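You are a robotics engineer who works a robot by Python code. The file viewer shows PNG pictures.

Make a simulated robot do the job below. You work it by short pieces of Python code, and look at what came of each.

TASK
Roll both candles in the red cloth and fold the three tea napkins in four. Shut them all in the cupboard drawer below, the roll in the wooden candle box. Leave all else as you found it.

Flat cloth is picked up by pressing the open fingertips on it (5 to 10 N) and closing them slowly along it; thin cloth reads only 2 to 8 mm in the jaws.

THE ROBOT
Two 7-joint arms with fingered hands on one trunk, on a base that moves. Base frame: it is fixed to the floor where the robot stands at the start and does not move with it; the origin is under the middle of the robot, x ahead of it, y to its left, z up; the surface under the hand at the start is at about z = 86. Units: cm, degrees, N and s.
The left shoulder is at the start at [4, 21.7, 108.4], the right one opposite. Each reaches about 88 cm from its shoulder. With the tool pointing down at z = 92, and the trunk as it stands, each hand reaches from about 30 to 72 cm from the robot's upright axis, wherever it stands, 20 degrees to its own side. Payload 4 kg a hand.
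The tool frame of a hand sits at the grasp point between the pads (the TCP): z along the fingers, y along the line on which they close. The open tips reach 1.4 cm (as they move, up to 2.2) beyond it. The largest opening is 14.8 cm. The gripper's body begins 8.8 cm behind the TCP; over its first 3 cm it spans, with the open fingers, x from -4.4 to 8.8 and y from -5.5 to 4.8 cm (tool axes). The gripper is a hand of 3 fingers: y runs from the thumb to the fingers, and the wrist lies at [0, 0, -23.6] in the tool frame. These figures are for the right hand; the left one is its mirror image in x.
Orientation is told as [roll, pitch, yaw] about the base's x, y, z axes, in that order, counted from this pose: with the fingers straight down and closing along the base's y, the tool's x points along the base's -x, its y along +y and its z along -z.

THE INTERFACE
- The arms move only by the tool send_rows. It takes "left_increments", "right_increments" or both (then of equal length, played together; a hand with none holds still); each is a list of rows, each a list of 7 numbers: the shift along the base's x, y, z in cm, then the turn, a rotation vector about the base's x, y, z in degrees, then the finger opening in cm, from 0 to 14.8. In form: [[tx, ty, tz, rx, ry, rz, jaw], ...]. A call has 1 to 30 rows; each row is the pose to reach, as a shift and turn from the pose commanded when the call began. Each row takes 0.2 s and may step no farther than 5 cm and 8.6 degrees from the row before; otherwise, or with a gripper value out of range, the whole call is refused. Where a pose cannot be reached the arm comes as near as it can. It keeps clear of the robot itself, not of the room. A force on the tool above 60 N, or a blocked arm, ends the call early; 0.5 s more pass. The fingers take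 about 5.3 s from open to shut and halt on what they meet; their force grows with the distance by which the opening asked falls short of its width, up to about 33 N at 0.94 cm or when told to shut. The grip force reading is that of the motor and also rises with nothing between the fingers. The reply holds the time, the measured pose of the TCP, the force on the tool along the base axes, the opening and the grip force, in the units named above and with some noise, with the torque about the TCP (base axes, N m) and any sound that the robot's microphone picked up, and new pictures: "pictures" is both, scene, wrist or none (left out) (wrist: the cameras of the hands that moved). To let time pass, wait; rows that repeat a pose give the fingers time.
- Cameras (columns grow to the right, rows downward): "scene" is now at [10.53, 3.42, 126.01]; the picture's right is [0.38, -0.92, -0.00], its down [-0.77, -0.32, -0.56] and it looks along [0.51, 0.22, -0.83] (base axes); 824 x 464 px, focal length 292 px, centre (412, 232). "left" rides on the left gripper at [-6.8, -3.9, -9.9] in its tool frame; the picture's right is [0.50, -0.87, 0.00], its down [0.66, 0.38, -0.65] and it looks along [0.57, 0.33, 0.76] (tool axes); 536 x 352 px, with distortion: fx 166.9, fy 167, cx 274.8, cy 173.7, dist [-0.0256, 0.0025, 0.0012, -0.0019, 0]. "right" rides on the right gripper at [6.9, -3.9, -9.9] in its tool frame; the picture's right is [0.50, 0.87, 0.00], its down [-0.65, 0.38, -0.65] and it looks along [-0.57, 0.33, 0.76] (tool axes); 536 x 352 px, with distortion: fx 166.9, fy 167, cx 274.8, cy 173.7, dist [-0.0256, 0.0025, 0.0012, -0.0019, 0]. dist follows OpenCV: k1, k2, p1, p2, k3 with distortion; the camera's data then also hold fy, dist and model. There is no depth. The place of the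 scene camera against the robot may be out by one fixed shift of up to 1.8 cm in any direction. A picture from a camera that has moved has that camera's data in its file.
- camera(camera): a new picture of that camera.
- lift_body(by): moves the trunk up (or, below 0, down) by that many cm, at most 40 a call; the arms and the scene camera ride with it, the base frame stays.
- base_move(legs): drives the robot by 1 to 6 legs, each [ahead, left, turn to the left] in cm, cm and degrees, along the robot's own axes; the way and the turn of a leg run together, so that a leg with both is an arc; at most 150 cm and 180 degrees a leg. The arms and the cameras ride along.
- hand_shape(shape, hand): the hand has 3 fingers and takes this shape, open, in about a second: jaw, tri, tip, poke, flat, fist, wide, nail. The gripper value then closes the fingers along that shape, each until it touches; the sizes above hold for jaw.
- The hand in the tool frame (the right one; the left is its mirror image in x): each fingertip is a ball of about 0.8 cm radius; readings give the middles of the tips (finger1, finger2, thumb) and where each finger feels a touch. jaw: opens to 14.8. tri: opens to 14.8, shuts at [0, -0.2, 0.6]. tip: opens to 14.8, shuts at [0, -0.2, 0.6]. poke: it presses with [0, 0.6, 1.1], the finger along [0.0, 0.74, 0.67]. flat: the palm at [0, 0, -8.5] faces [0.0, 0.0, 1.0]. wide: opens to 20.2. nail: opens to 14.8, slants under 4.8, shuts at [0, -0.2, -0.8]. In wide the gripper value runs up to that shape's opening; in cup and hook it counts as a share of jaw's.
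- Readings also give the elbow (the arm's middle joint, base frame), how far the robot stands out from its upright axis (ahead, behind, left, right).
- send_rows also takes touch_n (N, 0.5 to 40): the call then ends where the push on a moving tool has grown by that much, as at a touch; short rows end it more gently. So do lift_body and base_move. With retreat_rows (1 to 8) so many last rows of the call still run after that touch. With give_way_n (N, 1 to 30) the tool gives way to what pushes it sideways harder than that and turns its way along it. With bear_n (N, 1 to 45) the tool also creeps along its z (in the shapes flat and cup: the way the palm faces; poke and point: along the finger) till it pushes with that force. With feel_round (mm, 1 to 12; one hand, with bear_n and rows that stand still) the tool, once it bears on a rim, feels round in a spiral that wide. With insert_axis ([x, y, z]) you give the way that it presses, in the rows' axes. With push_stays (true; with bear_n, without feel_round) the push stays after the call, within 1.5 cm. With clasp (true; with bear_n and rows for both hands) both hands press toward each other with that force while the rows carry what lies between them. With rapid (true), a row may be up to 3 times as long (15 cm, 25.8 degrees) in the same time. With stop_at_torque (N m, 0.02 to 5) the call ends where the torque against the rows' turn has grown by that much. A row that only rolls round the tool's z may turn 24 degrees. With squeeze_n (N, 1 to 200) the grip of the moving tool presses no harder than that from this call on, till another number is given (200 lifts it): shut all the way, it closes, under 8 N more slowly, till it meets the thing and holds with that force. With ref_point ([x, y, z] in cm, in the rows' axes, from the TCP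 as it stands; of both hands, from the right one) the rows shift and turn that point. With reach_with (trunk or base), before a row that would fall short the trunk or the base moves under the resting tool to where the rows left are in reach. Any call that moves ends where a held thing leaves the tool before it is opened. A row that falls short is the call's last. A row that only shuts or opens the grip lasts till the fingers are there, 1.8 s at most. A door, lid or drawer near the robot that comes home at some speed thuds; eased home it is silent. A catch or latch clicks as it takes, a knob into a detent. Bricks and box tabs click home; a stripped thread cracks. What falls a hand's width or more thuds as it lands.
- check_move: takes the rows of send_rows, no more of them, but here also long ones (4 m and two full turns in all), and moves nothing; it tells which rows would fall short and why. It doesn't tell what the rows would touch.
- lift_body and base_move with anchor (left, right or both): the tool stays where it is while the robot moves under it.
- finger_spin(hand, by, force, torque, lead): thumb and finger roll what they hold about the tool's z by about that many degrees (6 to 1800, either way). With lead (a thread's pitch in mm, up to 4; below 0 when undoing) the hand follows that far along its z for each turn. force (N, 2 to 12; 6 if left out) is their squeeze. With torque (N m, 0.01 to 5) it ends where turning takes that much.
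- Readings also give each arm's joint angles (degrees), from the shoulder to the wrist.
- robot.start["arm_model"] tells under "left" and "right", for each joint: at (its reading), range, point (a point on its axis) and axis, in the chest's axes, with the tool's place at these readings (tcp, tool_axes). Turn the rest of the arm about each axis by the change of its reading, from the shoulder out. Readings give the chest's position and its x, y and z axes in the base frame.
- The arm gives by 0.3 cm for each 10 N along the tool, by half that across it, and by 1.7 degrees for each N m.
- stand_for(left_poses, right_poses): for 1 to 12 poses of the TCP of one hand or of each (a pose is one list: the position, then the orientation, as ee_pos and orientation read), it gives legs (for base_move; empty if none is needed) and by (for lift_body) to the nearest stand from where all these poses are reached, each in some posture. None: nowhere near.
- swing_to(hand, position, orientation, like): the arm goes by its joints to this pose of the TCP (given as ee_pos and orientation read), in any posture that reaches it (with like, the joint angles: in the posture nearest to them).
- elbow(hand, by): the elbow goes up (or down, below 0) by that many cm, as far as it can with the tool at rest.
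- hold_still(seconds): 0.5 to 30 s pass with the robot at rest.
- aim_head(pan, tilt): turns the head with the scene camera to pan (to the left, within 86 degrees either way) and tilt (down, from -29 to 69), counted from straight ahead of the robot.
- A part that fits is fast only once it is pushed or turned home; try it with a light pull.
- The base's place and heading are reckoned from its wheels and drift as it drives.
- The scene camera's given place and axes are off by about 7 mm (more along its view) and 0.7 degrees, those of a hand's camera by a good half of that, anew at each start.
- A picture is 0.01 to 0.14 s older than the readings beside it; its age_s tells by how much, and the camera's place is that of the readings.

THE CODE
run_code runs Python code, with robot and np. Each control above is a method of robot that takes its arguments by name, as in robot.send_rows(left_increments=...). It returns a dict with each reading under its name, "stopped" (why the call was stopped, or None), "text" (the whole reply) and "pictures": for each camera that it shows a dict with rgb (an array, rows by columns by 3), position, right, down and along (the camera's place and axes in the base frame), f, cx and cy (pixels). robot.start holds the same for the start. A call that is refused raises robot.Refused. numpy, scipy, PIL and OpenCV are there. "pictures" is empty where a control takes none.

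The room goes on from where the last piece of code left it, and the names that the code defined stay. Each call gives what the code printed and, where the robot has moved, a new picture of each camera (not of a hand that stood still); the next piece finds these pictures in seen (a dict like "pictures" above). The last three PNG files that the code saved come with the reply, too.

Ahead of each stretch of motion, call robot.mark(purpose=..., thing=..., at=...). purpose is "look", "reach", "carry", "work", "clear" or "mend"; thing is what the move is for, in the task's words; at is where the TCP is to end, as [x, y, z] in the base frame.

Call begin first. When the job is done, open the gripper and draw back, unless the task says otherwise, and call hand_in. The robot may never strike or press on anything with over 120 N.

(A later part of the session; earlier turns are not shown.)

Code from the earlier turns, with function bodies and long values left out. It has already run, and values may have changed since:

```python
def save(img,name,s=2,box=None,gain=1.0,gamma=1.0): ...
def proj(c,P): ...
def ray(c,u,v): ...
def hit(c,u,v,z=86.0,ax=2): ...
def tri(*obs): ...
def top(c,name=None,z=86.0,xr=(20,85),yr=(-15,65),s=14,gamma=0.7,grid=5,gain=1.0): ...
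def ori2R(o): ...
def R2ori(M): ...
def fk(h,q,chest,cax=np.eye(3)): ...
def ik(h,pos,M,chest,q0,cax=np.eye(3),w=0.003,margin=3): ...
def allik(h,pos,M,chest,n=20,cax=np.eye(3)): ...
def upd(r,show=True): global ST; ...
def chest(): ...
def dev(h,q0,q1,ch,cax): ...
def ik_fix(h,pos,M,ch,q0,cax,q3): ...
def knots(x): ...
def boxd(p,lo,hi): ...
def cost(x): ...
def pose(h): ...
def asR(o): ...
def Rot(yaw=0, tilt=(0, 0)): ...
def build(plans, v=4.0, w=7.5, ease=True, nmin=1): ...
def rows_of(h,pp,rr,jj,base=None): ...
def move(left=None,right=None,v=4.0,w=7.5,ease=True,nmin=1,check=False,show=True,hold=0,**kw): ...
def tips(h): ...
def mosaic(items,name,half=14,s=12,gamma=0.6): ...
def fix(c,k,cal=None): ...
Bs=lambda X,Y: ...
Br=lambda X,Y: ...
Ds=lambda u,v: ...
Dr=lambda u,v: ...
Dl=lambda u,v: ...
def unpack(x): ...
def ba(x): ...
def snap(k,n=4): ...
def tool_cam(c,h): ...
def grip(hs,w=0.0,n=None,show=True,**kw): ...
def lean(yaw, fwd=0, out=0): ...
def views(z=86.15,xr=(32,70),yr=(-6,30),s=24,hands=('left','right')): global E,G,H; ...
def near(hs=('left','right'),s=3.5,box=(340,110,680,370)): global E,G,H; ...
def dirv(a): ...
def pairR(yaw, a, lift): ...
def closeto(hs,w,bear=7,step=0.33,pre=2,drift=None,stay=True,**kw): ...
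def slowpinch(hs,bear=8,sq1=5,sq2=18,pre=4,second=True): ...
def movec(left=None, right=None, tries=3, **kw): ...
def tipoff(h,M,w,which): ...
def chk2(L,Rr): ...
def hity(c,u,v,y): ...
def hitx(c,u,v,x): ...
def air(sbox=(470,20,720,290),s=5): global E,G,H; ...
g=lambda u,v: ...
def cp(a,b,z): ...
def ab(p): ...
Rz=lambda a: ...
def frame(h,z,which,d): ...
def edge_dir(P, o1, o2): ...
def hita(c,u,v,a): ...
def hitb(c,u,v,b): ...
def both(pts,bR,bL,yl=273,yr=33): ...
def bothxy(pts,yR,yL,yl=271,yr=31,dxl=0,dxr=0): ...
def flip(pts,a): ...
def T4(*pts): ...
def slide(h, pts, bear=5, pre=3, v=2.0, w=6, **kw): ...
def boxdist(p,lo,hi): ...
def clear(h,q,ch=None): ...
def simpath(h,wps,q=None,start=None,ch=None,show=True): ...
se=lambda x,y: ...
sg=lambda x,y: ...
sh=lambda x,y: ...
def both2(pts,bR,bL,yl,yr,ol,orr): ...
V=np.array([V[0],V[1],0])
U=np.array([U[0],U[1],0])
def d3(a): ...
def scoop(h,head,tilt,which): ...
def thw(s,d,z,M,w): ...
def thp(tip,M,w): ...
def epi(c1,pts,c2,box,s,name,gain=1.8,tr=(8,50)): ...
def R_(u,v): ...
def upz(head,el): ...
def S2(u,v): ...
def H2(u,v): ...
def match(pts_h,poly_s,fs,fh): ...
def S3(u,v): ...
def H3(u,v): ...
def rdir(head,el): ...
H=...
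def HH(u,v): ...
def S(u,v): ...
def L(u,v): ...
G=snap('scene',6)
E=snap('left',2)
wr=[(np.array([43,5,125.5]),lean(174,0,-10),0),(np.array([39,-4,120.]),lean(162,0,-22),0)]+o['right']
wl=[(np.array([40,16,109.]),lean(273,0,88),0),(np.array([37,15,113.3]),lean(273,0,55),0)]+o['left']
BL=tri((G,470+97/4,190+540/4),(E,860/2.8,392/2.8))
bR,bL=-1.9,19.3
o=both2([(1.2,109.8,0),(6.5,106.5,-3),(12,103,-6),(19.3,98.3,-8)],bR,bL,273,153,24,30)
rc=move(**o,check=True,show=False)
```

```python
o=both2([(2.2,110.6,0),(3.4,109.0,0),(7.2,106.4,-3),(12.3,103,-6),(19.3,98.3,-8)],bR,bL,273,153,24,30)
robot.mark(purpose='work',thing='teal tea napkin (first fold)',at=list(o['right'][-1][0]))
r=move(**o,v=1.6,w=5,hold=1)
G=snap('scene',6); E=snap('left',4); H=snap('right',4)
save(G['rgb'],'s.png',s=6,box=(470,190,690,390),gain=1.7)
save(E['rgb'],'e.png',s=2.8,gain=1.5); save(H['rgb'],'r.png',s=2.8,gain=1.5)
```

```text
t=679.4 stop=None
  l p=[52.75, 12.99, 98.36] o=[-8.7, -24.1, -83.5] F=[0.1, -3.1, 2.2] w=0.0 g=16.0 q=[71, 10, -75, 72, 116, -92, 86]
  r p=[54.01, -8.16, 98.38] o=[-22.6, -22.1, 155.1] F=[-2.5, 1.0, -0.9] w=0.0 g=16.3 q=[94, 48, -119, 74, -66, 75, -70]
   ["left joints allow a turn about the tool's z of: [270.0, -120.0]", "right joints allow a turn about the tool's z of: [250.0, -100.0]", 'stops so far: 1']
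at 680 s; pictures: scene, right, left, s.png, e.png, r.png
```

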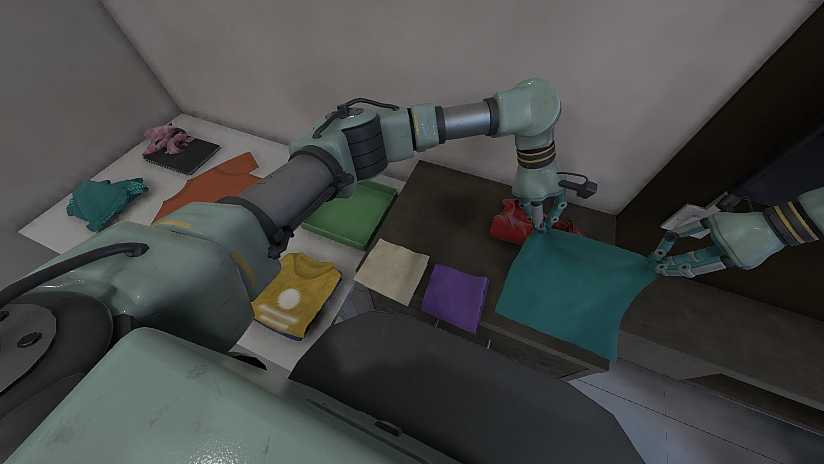

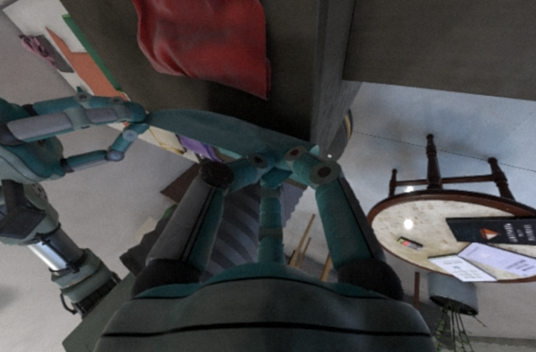

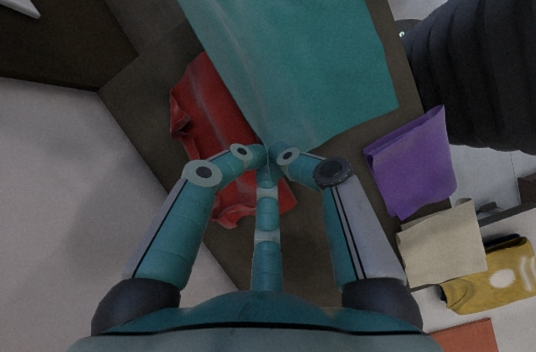

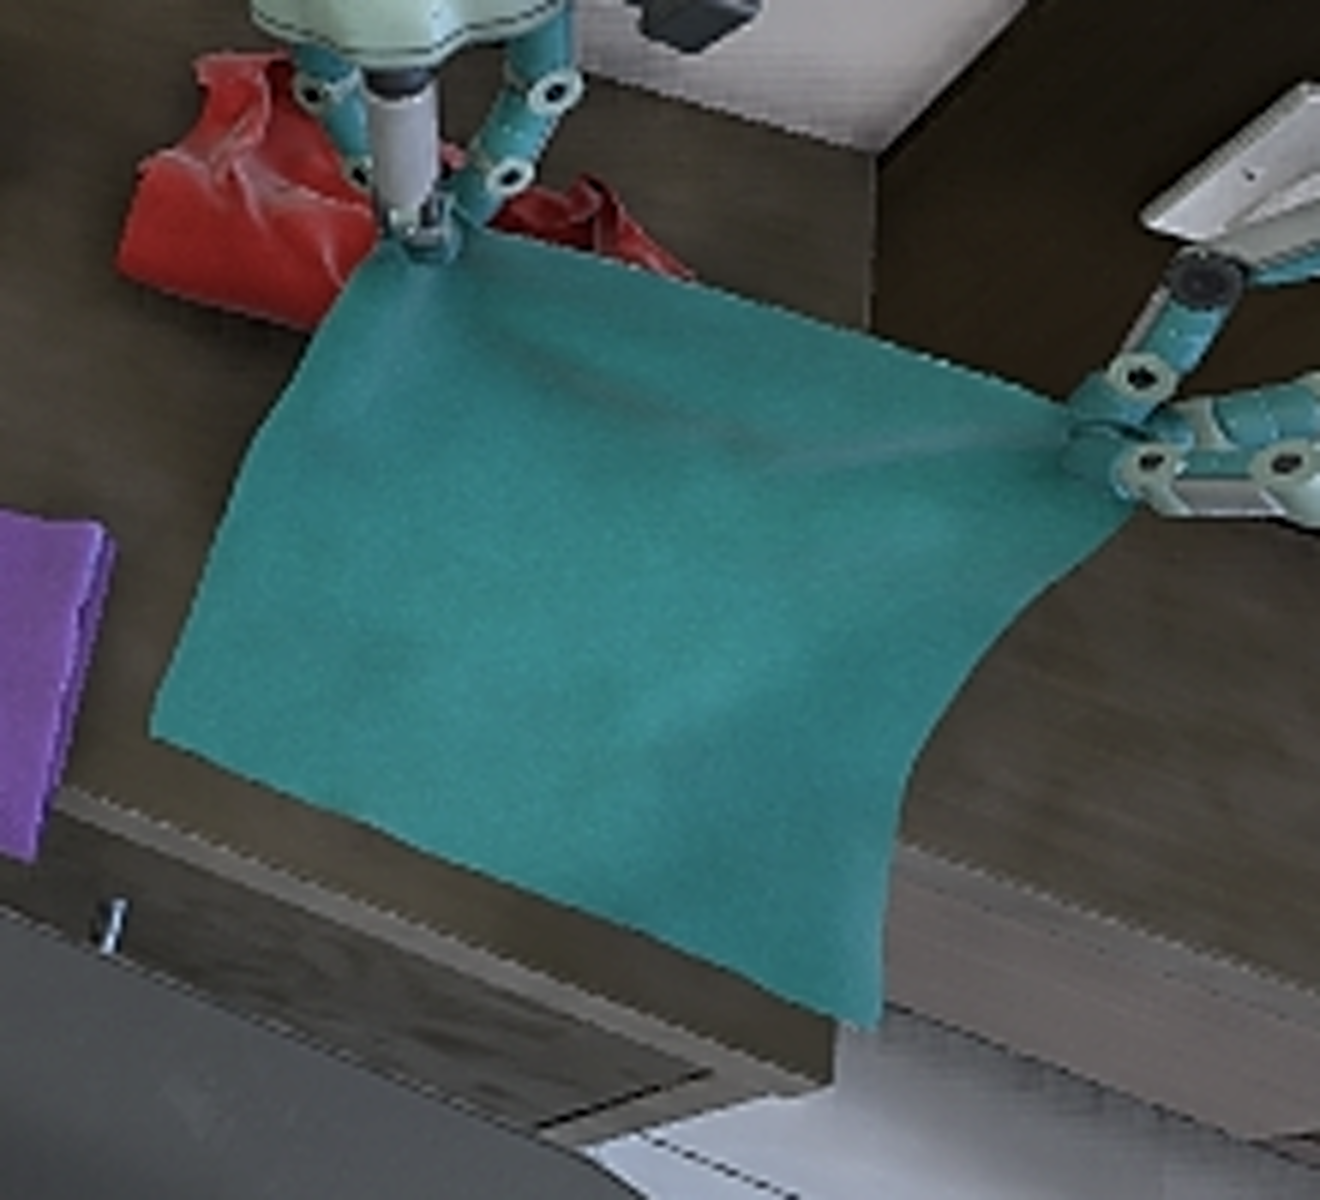

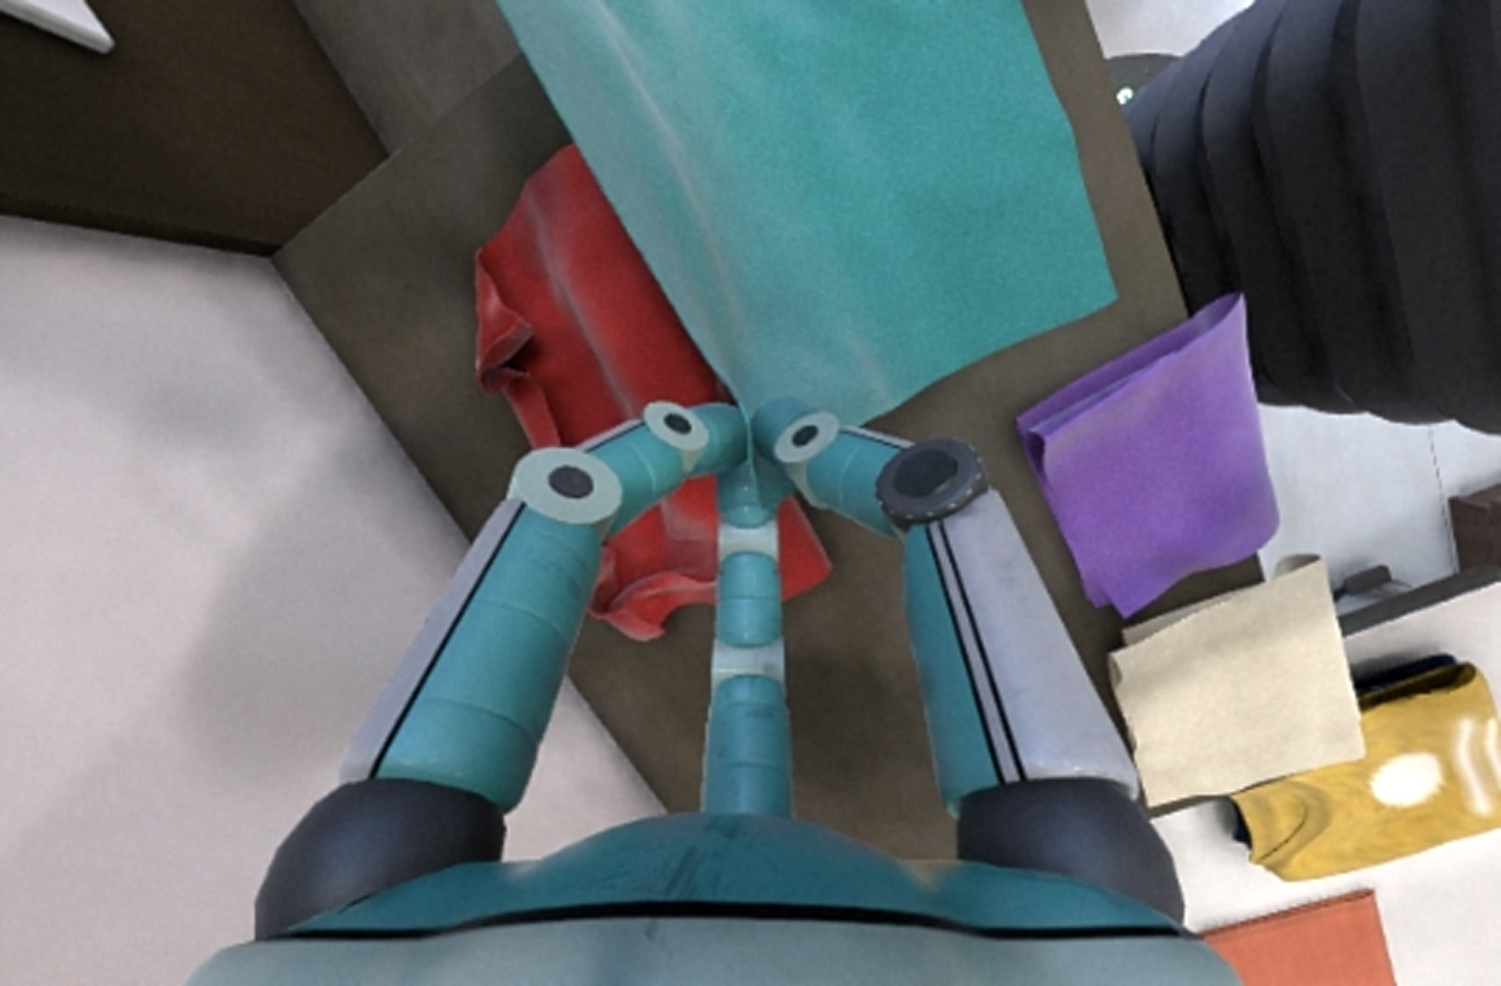

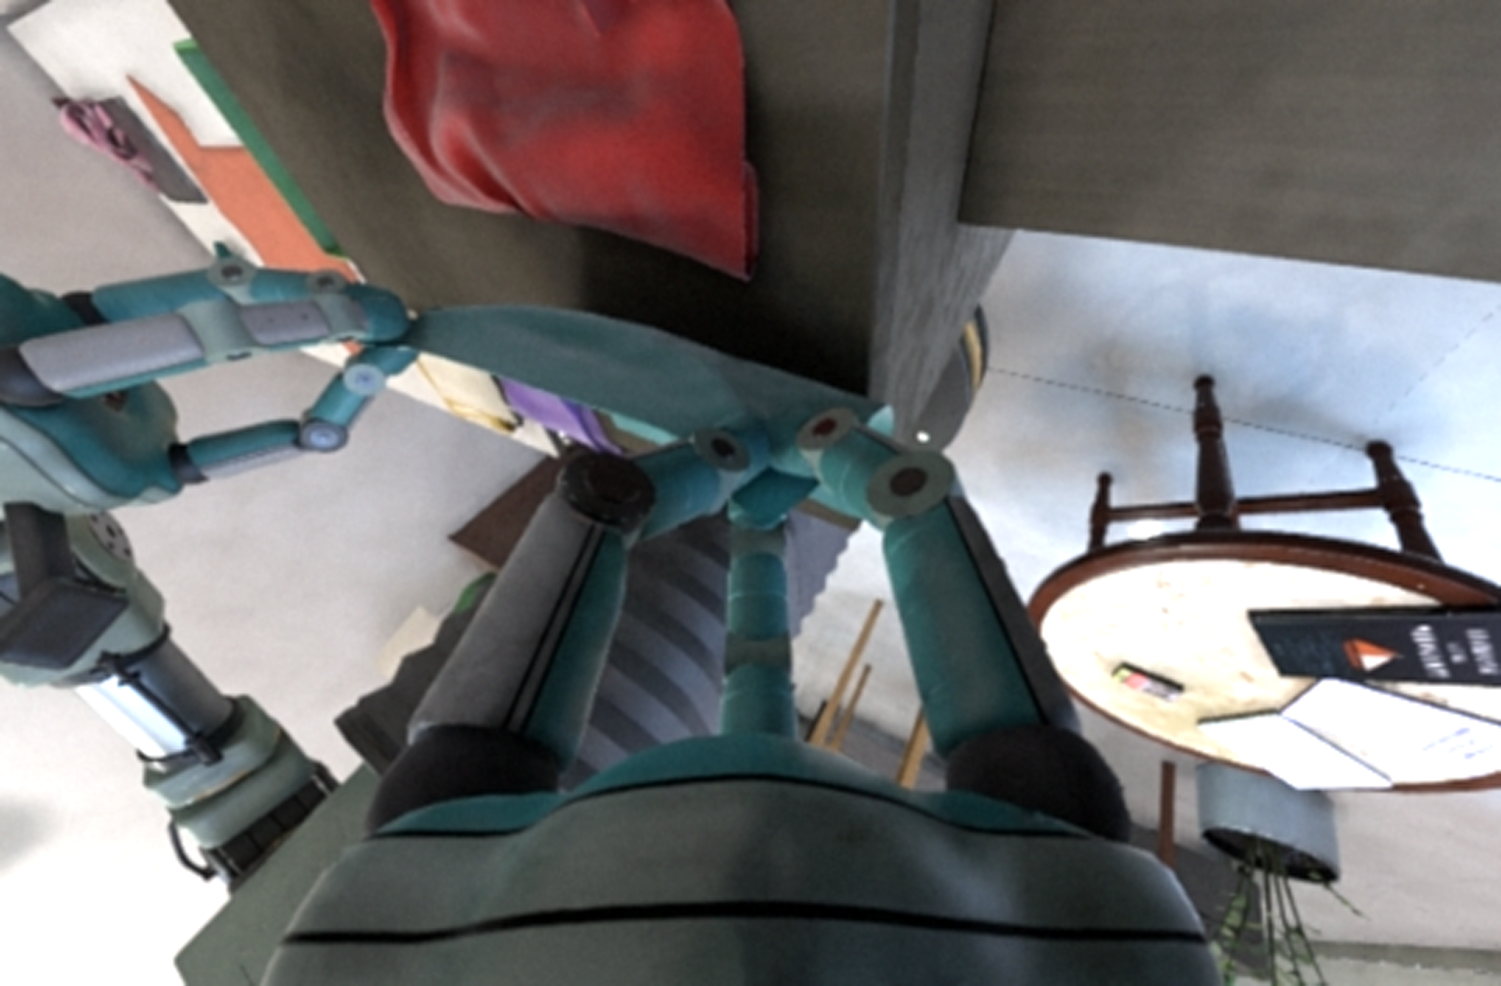

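```python
def S(u,v): return (G,470+u/6,190+v/6)
P=tri(S(150,735),(E,1117/2.8,297/2.8)); print(ab(P[0]),P[1])
for s in [(150,735),(350,815),(550,895),(750,975),(878,1028),(885,870),(905,780),(250,450)]:
    print(s,ab(hit(*S(*s),86.3)))
print('edge',ab(hit(*S(835,1050),86.1)))
```

```text
[ 2.71 21.9  86.03] [0.1 0.1]
(150, 735) [ 2.63 22.03 86.3 ]
(350, 815) [ 2.62 15.06 86.3 ]
(550, 895) [ 2.62  8.44 86.3 ]
(750, 975) [ 2.6   2.15 86.3 ]
(878, 1028) [ 2.55 -1.71 86.3 ]
(885, 870) [ 7.89 -1.69 86.3 ]
(905, 780) [11.39 -2.19 86.3 ]
(250, 450) [15.06 21.35 86.3 ]
edge [ 1.39 -0.6  86.1 ]
at 680 s; pictures: none, as the robot has not moved
```

```python
af=14.6
wl=[];wr=[]
for (da,dz,fw,k) in [(1.5,9.8,0,0.35),(-2.4,8.6,8,0.7),(-5.8,6.3,15,1),(-8.0,3.8,20,1)]:
    o=both2([(af+da-0.55*np.sin(np.radians(fw)),86.4+dz+0.5,fw)],-1.9+1.05*k,19.3+1.05*k,273,153,25,30)
    wl+=o['left']; wr+=o['right']
o=both2([(5.3,89.1,23)],-0.85,20.35,273,153,26,30); wl+=o['left']; wr+=o['right']
simpath('left',wl); simpath('right',wr)
rc=move(left=wl,right=wr,check=True,show=False); print('   ',rc['text'][:100].replace('\n',' '))
if 'every row' in rc['text']:
    r=move(left=wl,right=wr,v=1.5,w=5,hold=1)
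    G=snap('scene',6); E=snap('left',4); H=snap('right',4)
    save(G['rgb'],'s.png',s=6,box=(470,210,690,410),gain=1.7)
    save(E['rgb'],'e.png',s=2.8,gain=1.5); save(H['rgb'],'r.png',s=2.8,gain=1.5)
```

```text
l [49.6 13.2 96.7] q [ 67.  15. -76.  89. 102. -87.  93.] err 0.00 elb [ 35.  47. 116.] wr [ 49.  23. 118.] clear 27.0
l [45.6 13.4 95.5] q [ 63.  19. -78. 105.  87. -86. 104.] err 0.00 elb [ 33.  50. 114.] wr [ 42.  23. 117.] clear 25.6
l [42.1 13.5 93.2] q [ 57.  21. -81. 115.  73. -88. 112.] err 0.00 elb [ 31.  50. 111.] wr [ 36.  23. 114.] clear 22.9
l [39.9 13.4 90.7] q [ 51.  21. -83. 119.  61. -89. 115.] err 0.00 elb [ 29.  51. 108.] wr [ 32.  23. 111.] clear 20.0
l [38.8 13.3 89.1] q [ 47.  22. -84. 121.  53. -88. 114.] err 0.00 elb [ 27.  51. 106.] wr [ 30.  23. 109.] clear 18.0
r [50.8 -7.9 96.7] q [  93.   56. -119.   90.  -71.   60.  -60.] err 0.00 elb [ 30. -32. 129.] wr [ 51. -20. 117.] clear 28.0
r [46.8 -7.8 95.5] q [  93.   64. -122.  105.  -81.   45.  -48.] err 0.00 elb [ 26. -35. 129.] wr [ 45. -20. 116.] clear 26.6
r [43.3 -7.7 93.2] q [  90.   69. -124.  115.  -97.   33.  -34.] err 0.00 elb [ 23. -37. 128.] wr [ 39. -20. 113.] clear 24.0
r [41.  -7.8 90.7] q [  83.   72. -123.  119. -115.   25.  -21.] err 0.00 elb [ 21. -38. 126.] wr [ 35. -20. 110.] clear 21.4
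r [39.9 -7.9 89.1] q [  75.   73. -119.  120. -129.   22.  -11.] err 0.00 elb [ 20. -38. 125.] wr [ 33. -20. 108.] clear 19.7
7 rows: every row is in reach
left fingertips at the last pose, as now bent (base frame): [[39.4, 12.8, 88.9], [39.7, 13.8, 88.5], [38.3, 13.1, 88.2]]
right fingertips at the last pose, as now bent (base frame): [[40.6, -7.8, 88.4], [39.2, -7.1, 88.1], [40.2, -7.0, 88.8]]
    every row is in reach left fingertips at the last pose, as now bent (base frame): [[39.4, 12.8, 88.9
t=682.9 stop=None
  l p=[38.77, 13.32, 89.11] o=[25.3, -23.7, -97.7] F=[0.3, -2.9, 1.5] w=0.0 g=15.9 q=[49, 21, -86, 121, 52, -87, 116]
  r p=[39.9, -7.87, 89.09] o=[-36.6, 6.4, 157.1] F=[-0.9, 3.7, -1.8] w=0.0 g=15.7 q=[74, 73, -118, 120, -130, 22, -10]
   ["left joints allow a turn about the tool's z of: [350.0, -90.0]", "right joints allow a turn about the tool's z of: [200.0, -200.0]", 'stops so far: 1']
at 683 s; pictures: scene, right, left, s.png, e.png, r.png
```

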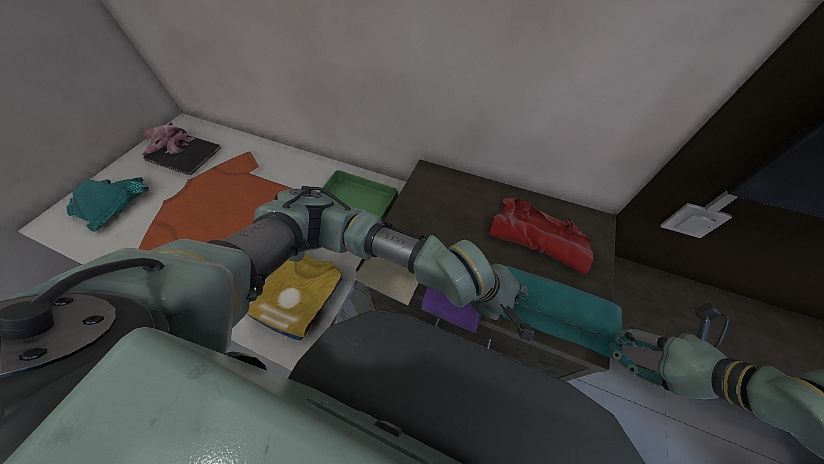

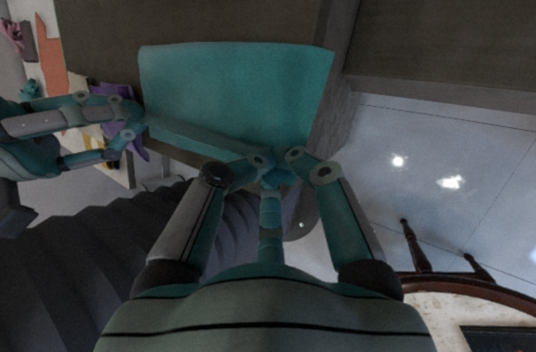

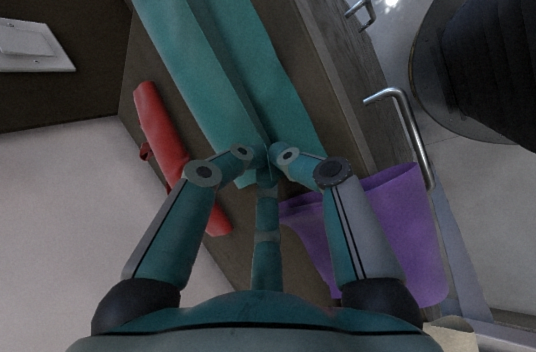

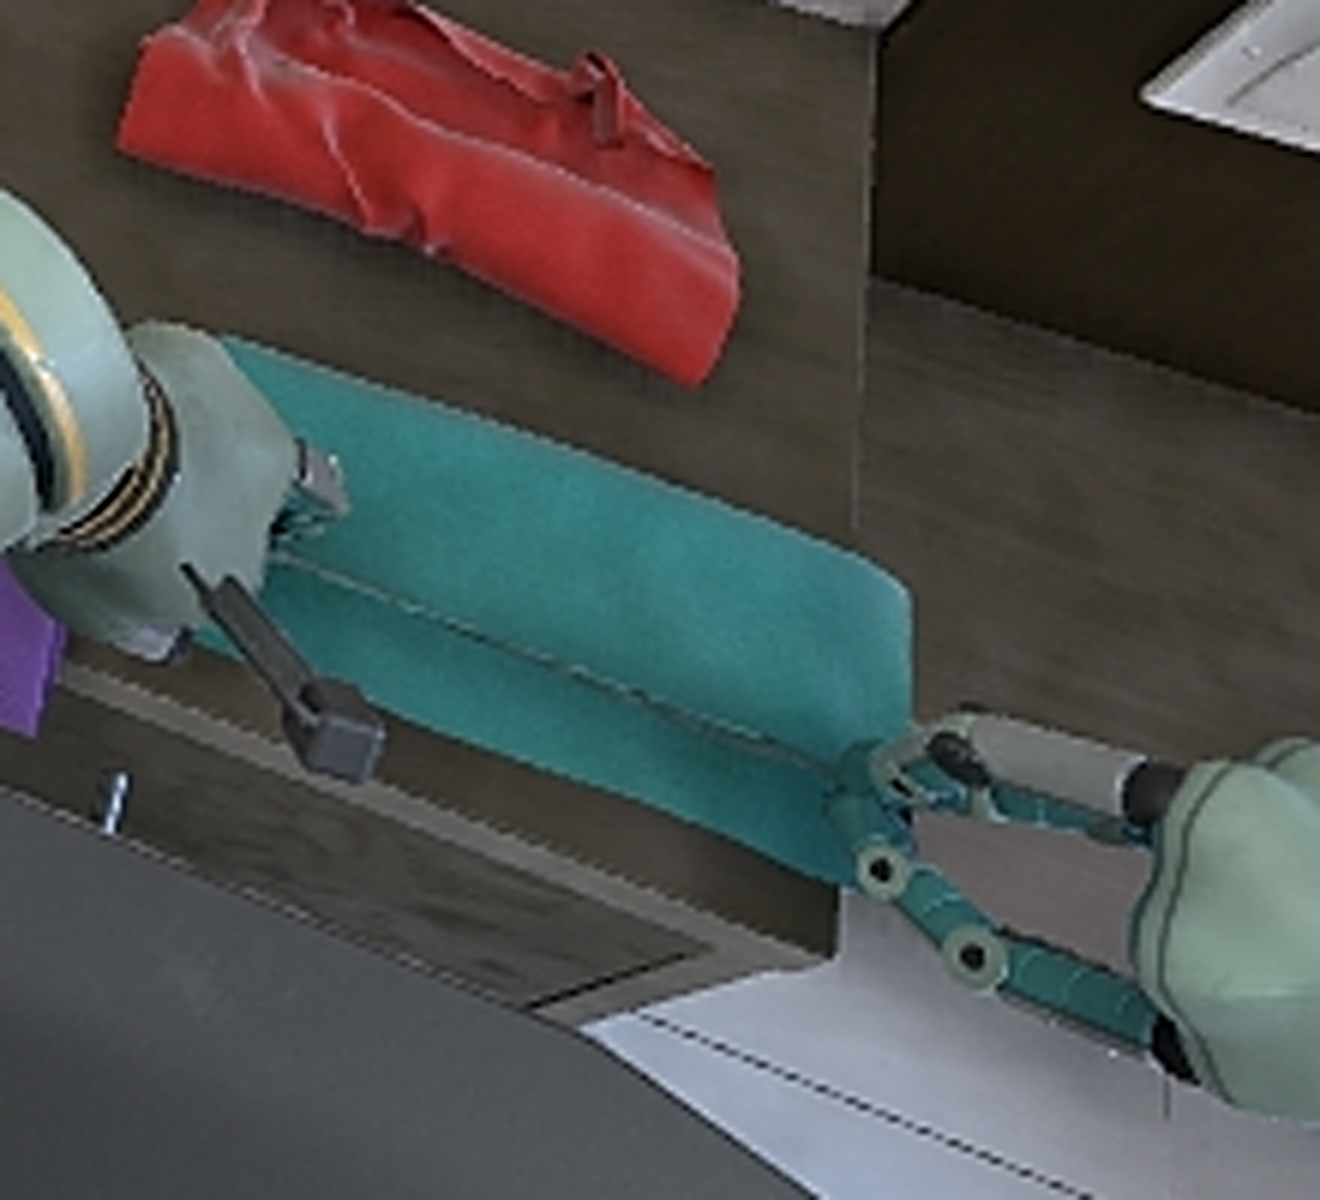

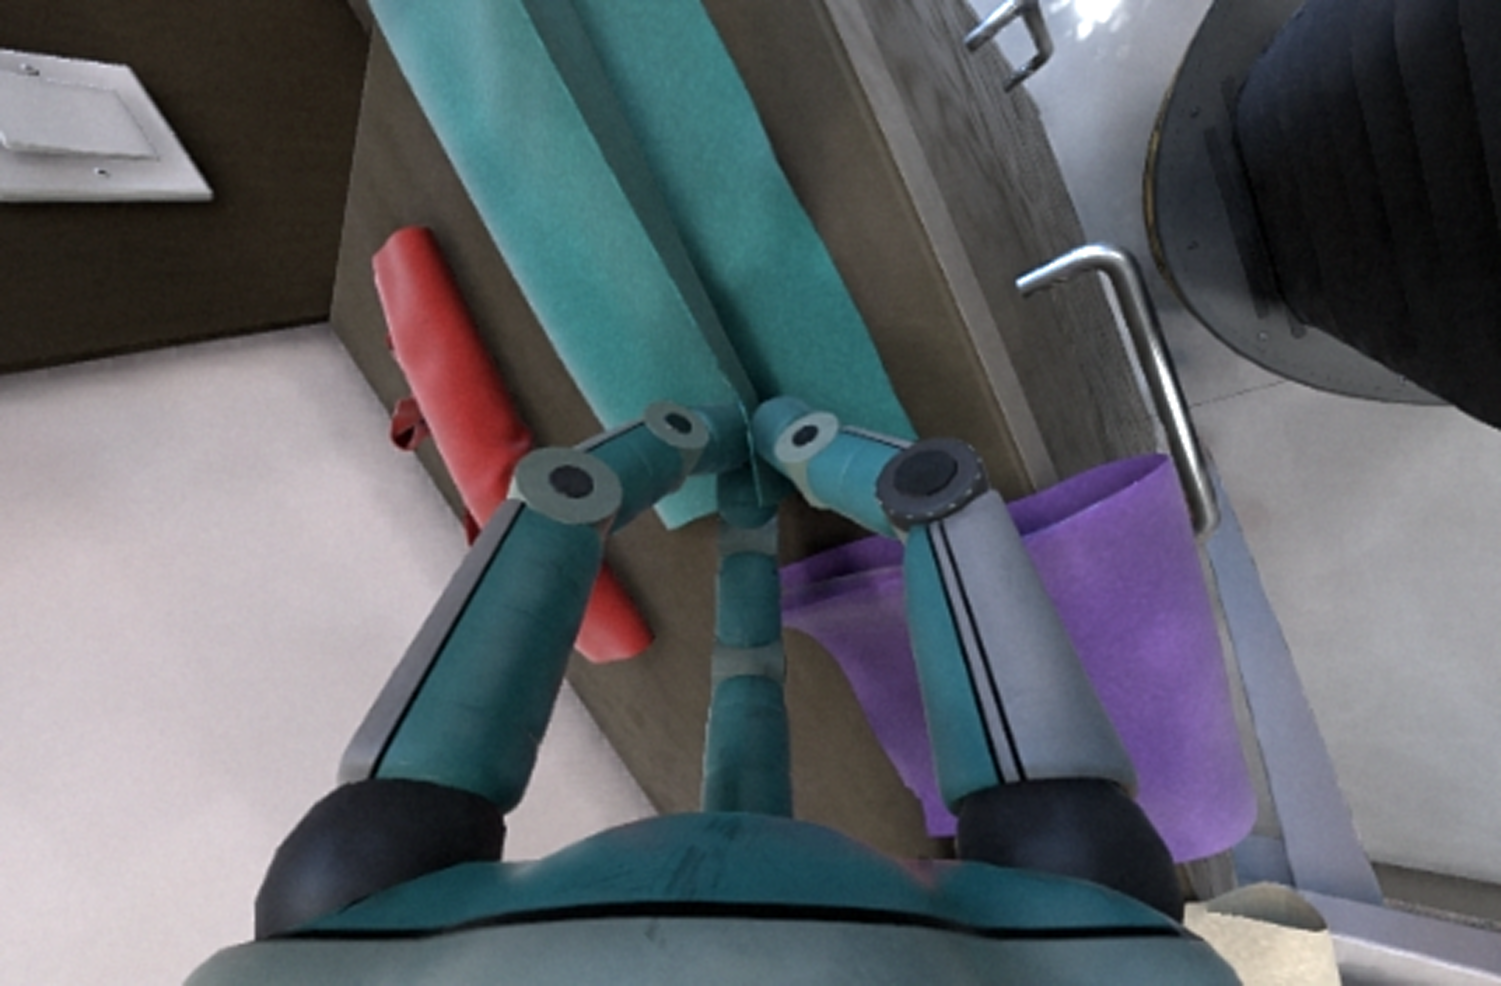

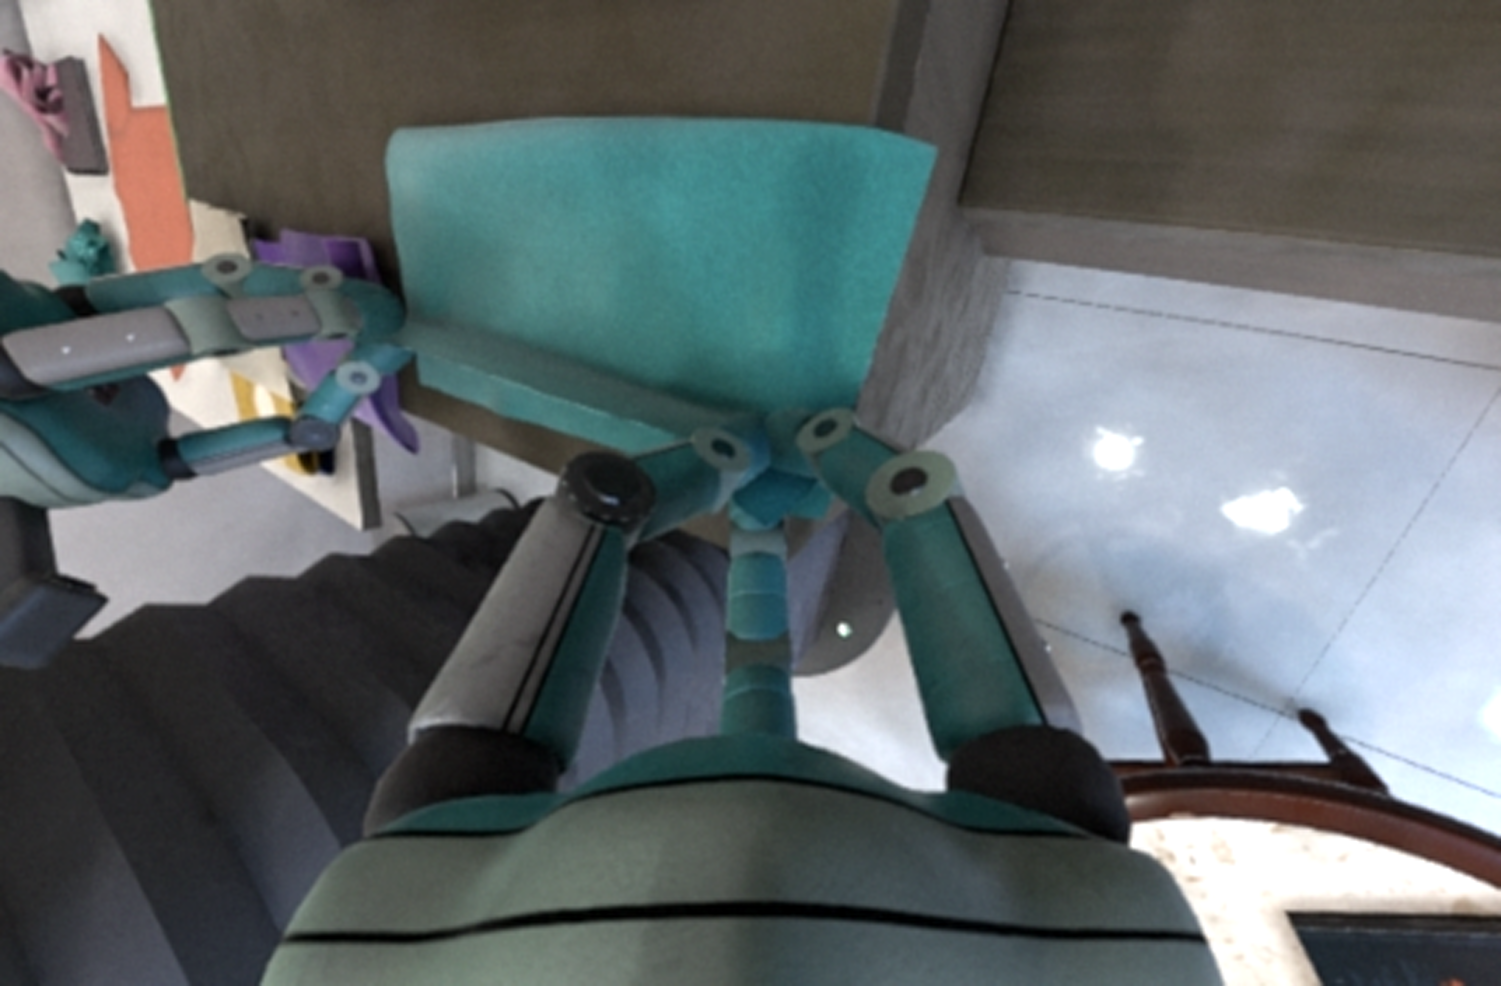

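```python
def S(u,v): return (G,470+u/6,210+v/6)
print('fold',[ab(hit(*S(*s),86.9)).round(1) for s in [(240,338),(450,408),(650,478),(850,552),(910,592)]])
print('foldH',[ab(hit(H,u/2.8,v/2.8,86.8)).round(1) for u,v in [(395,130),(560,118),(750,120),(870,127),(935,148)]])
print('bottom',[ab(hit(*S(*s),86.3)).round(1) for s in [(220,652),(420,728),(650,810),(830,882)]])
print('held edge'); A_=match([(560,70),(640,230),(700,335)],[(280,555),(835,778)],S,lambda u,v:(E,u/2.8,v/2.8)); print([ab(x).round(1) for x in A_])
```

```text
fold [array([14. , 21.7, 86.9]), array([14.2, 13.9, 86.9]), array([14.3,  6.8, 86.9]), array([14.2,  0.1, 86.9]), array([13.5, -1.9, 86.9])]
foldH [array([14.2, 21.6, 86.8]), array([14.7, 10.7, 86.8]), array([14.6,  2.7, 86.8]), array([14.6, -1. , 86.8]), array([14.1, -2.8, 86.8])]
bottom [array([ 2.1, 19.5, 86.3]), array([ 2.3, 12.7, 86.3]), array([ 2.6,  5.3, 86.3]), array([ 2.6, -0.2, 86.3])]
held edge
(560, 70) 0.48 0.08 [38.99  3.03 89.15]
(640, 230) 0.24 0.11 [38.34  7.4  89.88]
(700, 335) 0.1 0.03 [38.68  9.85 89.11]
[array([ 5. , 10.1, 89.2]), array([ 4.6, 14.5, 89.9]), array([ 5. , 16.9, 89.1])]
at 683 s; pictures: none, as the robot has not moved
```

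```python
pL,ML=pose('left'); pR,MR=pose('right')
st=[(-0.7,0.1,0.0,1.6),(-2.2,0.8,0.4,2.8),(-3.8,2.2,2.2,3.6)]
wl=[(pL+a*U+b*V+[0,0,z_],ML,w_) for a,b,z_,w_ in st]; wr=[(pR+a*U-b*V+[0,0,z_],MR,w_) for a,b,z_,w_ in st]
robot.mark(purpose='clear',thing='teal tea napkin',at=list(wr[-1][0]))
r=move(left=wl,right=wr,v=0.7,ease=False)
wl=[(cp(4,20,97),lean(268,12,14),6)]
wr=[(cp(5,-9,92),lean(80,10,-50),5)]
simpath('left',wl); simpath('right',wr+[(cp(8.5,-6,86.5),lean(3.2,0,-76),6.8)])
rc=move(left=wl,right=wr,check=True,show=False); print('   ',rc['text'][:100].replace('\n',' '))
G=snap('scene',4); H=snap('right',4)
save(G['rgb'],'s.png',s=6,box=(470,210,690,410),gain=1.7); save(H['rgb'],'r.png',s=2.8,gain=1.5)
```

```text
t=685.8 stop=None
  l p=[34.85, 15.35, 91.35] o=[25.3, -23.6, -97.7] F=[0.7, -0.9, 1.4] w=3.72 g=0.1 q=[48, 24, -87, 131, 54, -96, 123]
  r p=[36.31, -10.09, 91.32] o=[-36.6, 6.5, 157.2] F=[-1.6, 2.1, -1.8] w=3.58 g=0.0 q=[76, 82, -119, 126, -125, 24, -18]
   ["left joints allow a turn about the tool's z of: [350.0, -90.0]", "right joints allow a turn about the tool's z of: [200.0, -170.0]", 'stops so far: 1']
l [37.5 12.9 97. ] q [  68.   13.  -87.  121.   89. -106.  131.] err 0.00 elb [ 35.  46. 116.] wr [ 32.  18. 119.] clear 23.2
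r [ 40.1 -16.   92. ] q [  72.   76. -112.   90.  -43.   57.  -36.] err 0.00 elb [ 17. -39. 125.] wr [ 38. -34. 107.] clear 23.4
r [ 43.4 -12.8  86.5] q [  55.   48. -119.   40.  -23.  109.    1.] err 0.00 elb [ 27. -29. 113.] wr [ 45. -36.  92.] clear 23.3
13 rows: every row is in reach
left fingertips at the last pose, as now bent (base frame): [[38.7, 10.7, 97.2], [39.1, 15.0, 96.2], [35.1, 12.9, 95.8]]
right fingertips at the last pose, as now bent (base frame): [[38.6, -16.8, 89.9], [38.9, -14.0, 93.4], [42.7, -15.8, 91.6]]
    every row is in reach left fingertips at the last pose, as now bent (base frame): [[38.7, 10.7, 97.2
at 686 s; pictures: scene, right, left, s.png, r.png
```

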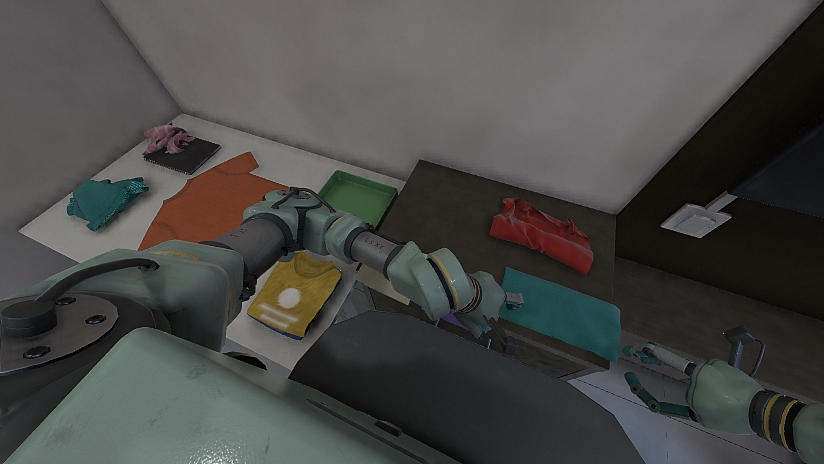

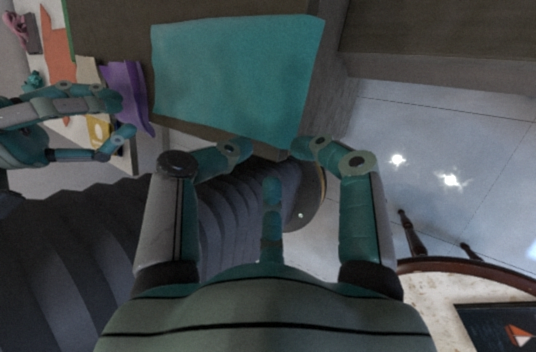

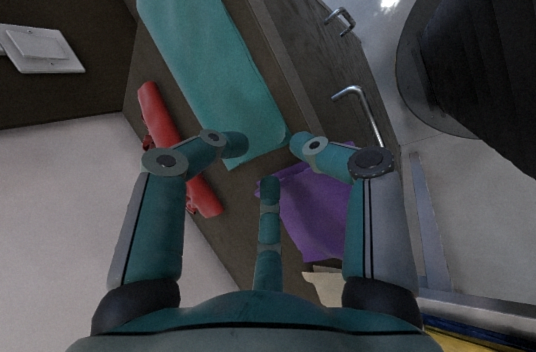

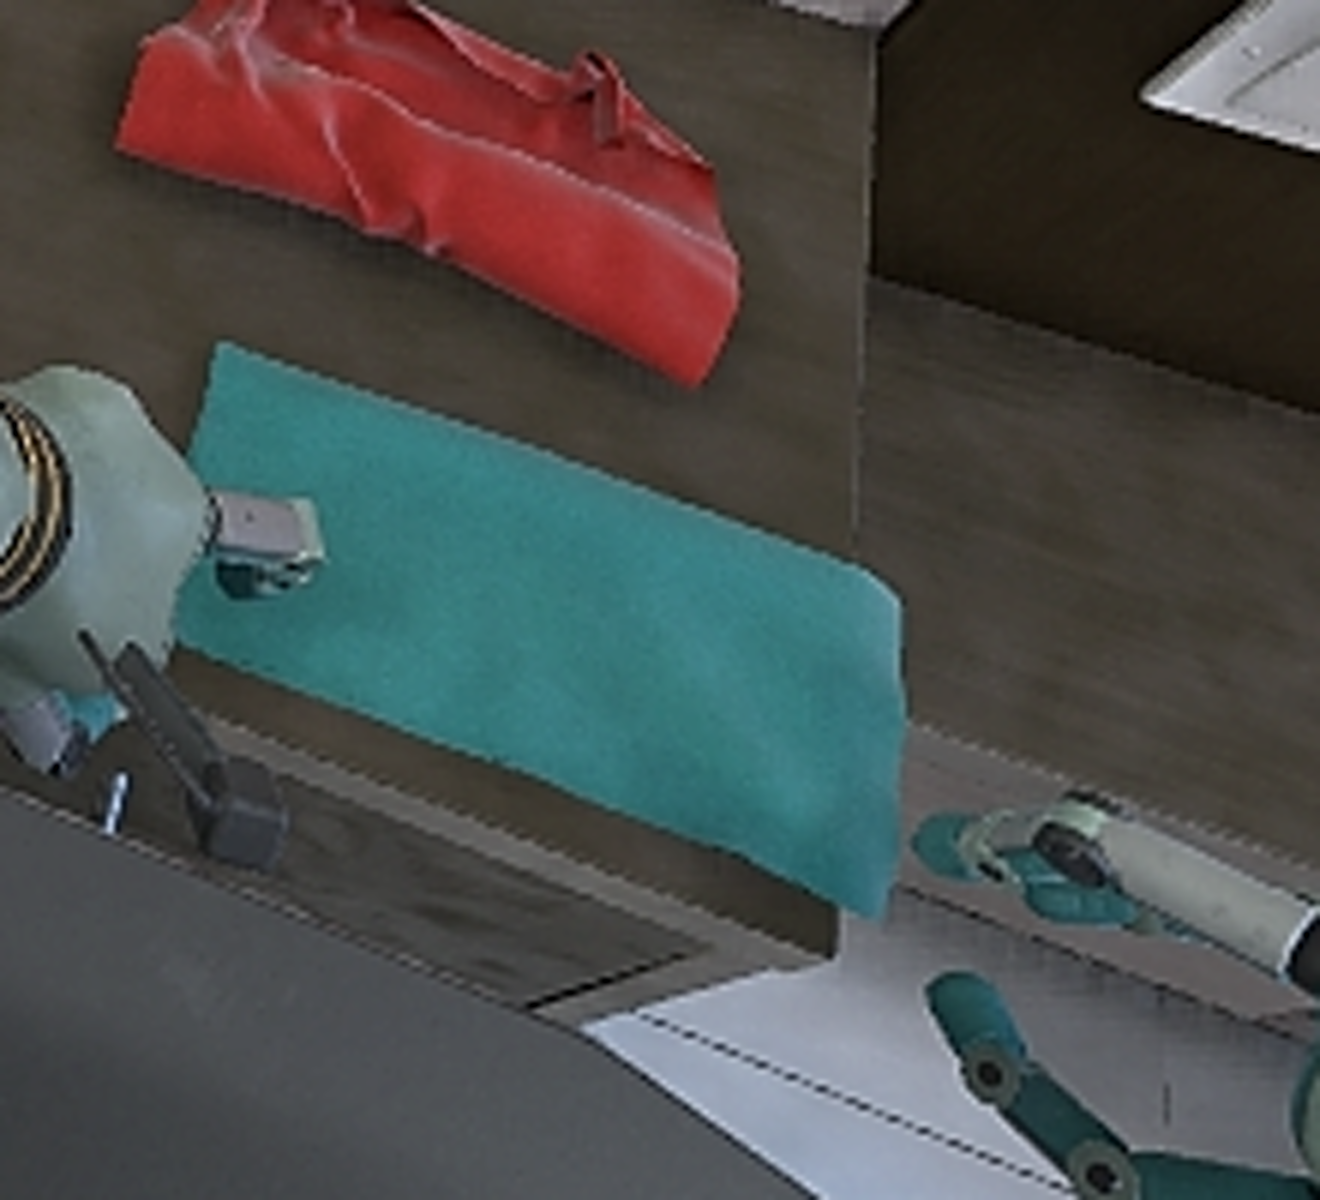

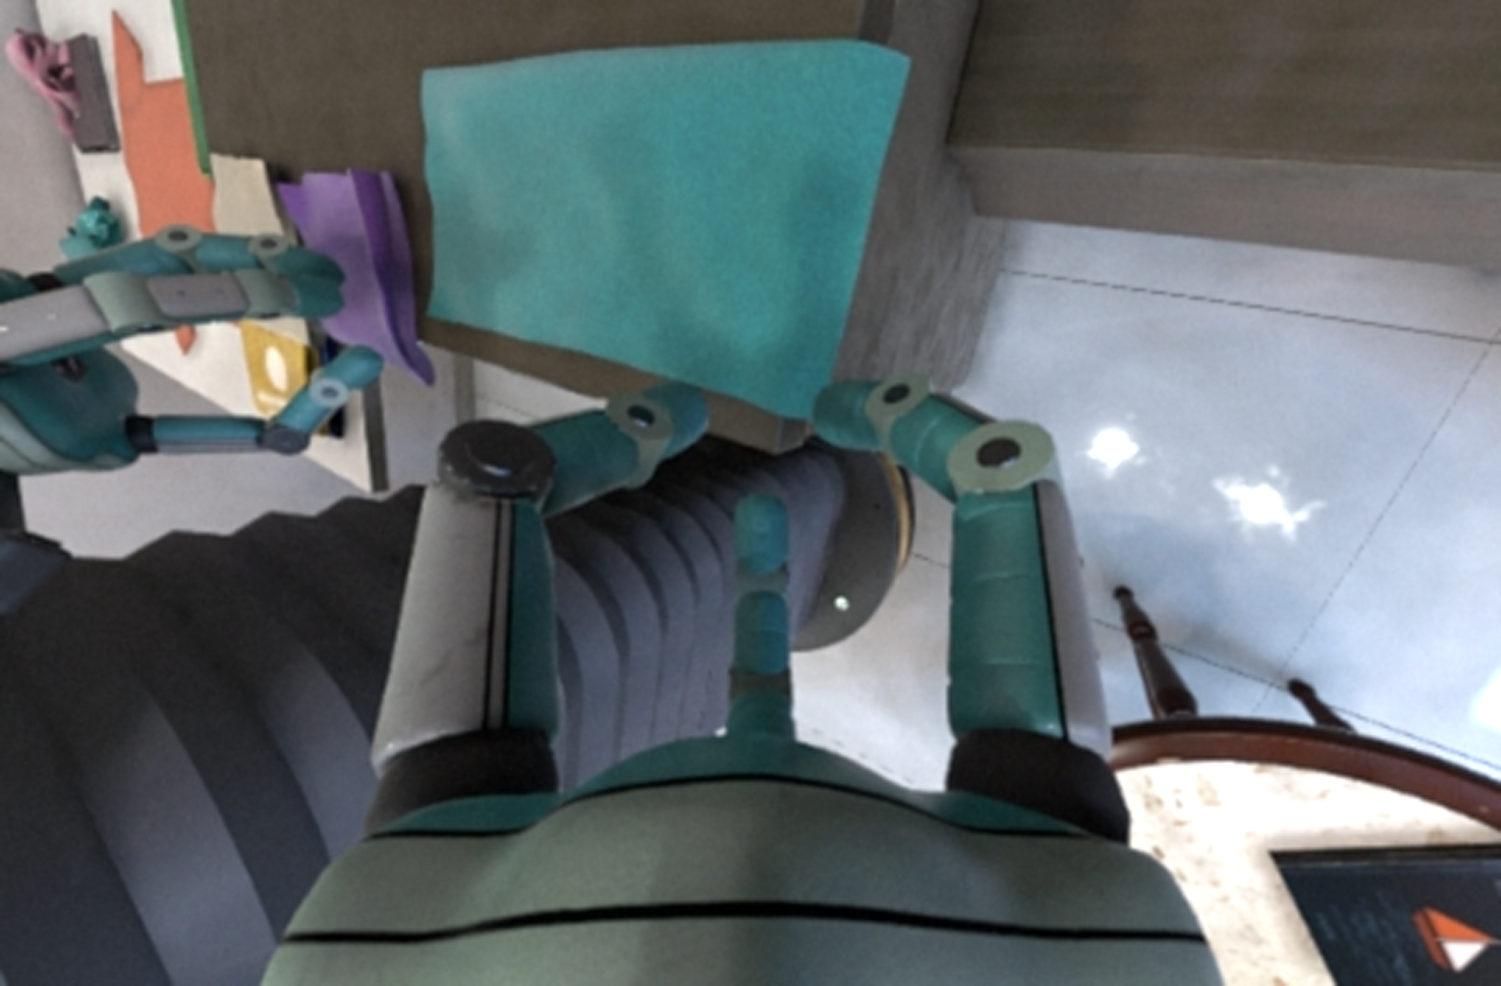

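```python
A3=8.2
wl=[(cp(6,15,94),lean(273,10,10),7),(cp(A3,11,88.5),lean(273,0,0),7)]
wr=[(cp(5,-9,91.5),lean(80,10,-52),5),(cp(A3,-7,86.4),lean(3.2,0,-76),6.8)]
simpath('left',wl); simpath('right',wr)
rc=move(left=wl,right=wr,check=True,show=False); print('   ',rc['text'][:100].replace('\n',' '))
if 'every row' in rc['text']:
    robot.mark(purpose='reach',thing='teal tea napkin',at=list(wl[-1][0]))
    r=move(left=wl,right=wr,v=3)
    G=snap('scene',4); H=snap('right',4)
    save(G['rgb'],'s.png',s=6,box=(470,210,690,410),gain=1.7); save(H['rgb'],'r.png',s=5,box=(160,50,380,250),gain=1.6)
```

```text
l [39.8  8.  94. ] q [  65.    4.  -87.  105.   90. -108.  131.] err 0.00 elb [ 35.  40. 114.] wr [ 36.  12. 117.] clear 21.9
l [42.2  4.1 88.5] q [  63.  -10.  -87.   73.   97. -109.  117.] err 0.00 elb [ 34.  31. 114.] wr [ 42.   4. 112.] clear 20.5
r [ 40.1 -16.   91.5] q [  70.   75. -111.   88.  -40.   59.  -41.] err 0.00 elb [ 18. -39. 124.] wr [ 39. -35. 106.] clear 23.4
r [ 43.2 -13.8  86.4] q [  55.   47. -120.   37.  -24.  112.   -1.] err 0.00 elb [ 27. -29. 113.] wr [ 44. -37.  92.] clear 24.3
25 rows: every row is in reach
left fingertips at the last pose, as now bent (base frame): [[43.6, 2.1, 87.9], [43.4, 6.5, 87.9], [39.6, 4.1, 87.9]]
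right fingertips at the last pose, as now bent (base frame): [[40.9, -13.0, 87.5], [45.4, -12.8, 87.5], [43.1, -13.9, 83.7]]
    every row is in reach left fingertips at the last pose, as now bent (base frame): [[43.6, 2.1, 87.9]
t=691.4 stop=None
  l p=[42.22, 4.15, 88.41] o=[0.2, 0.0, -87.0] F=[0.8, -0.5, 0.7] w=6.94 g=0.0 q=[63, -10, -87, 74, 97, -108, 118]
  r p=[43.25, -13.9, 86.33] o=[75.9, 0.2, 3.3] F=[-2.8, 1.8, -1.3] w=6.55 g=0.2 q=[55, 47, -123, 38, -21, 111, -1]
   ["left joints allow a turn about the tool's z of: [290.0, -50.0]", "right joints allow a turn about the tool's z of: [180.0, -180.0]", 'stops so far: 1']
at 691 s; pictures: scene, right, left, s.png, r.png
```

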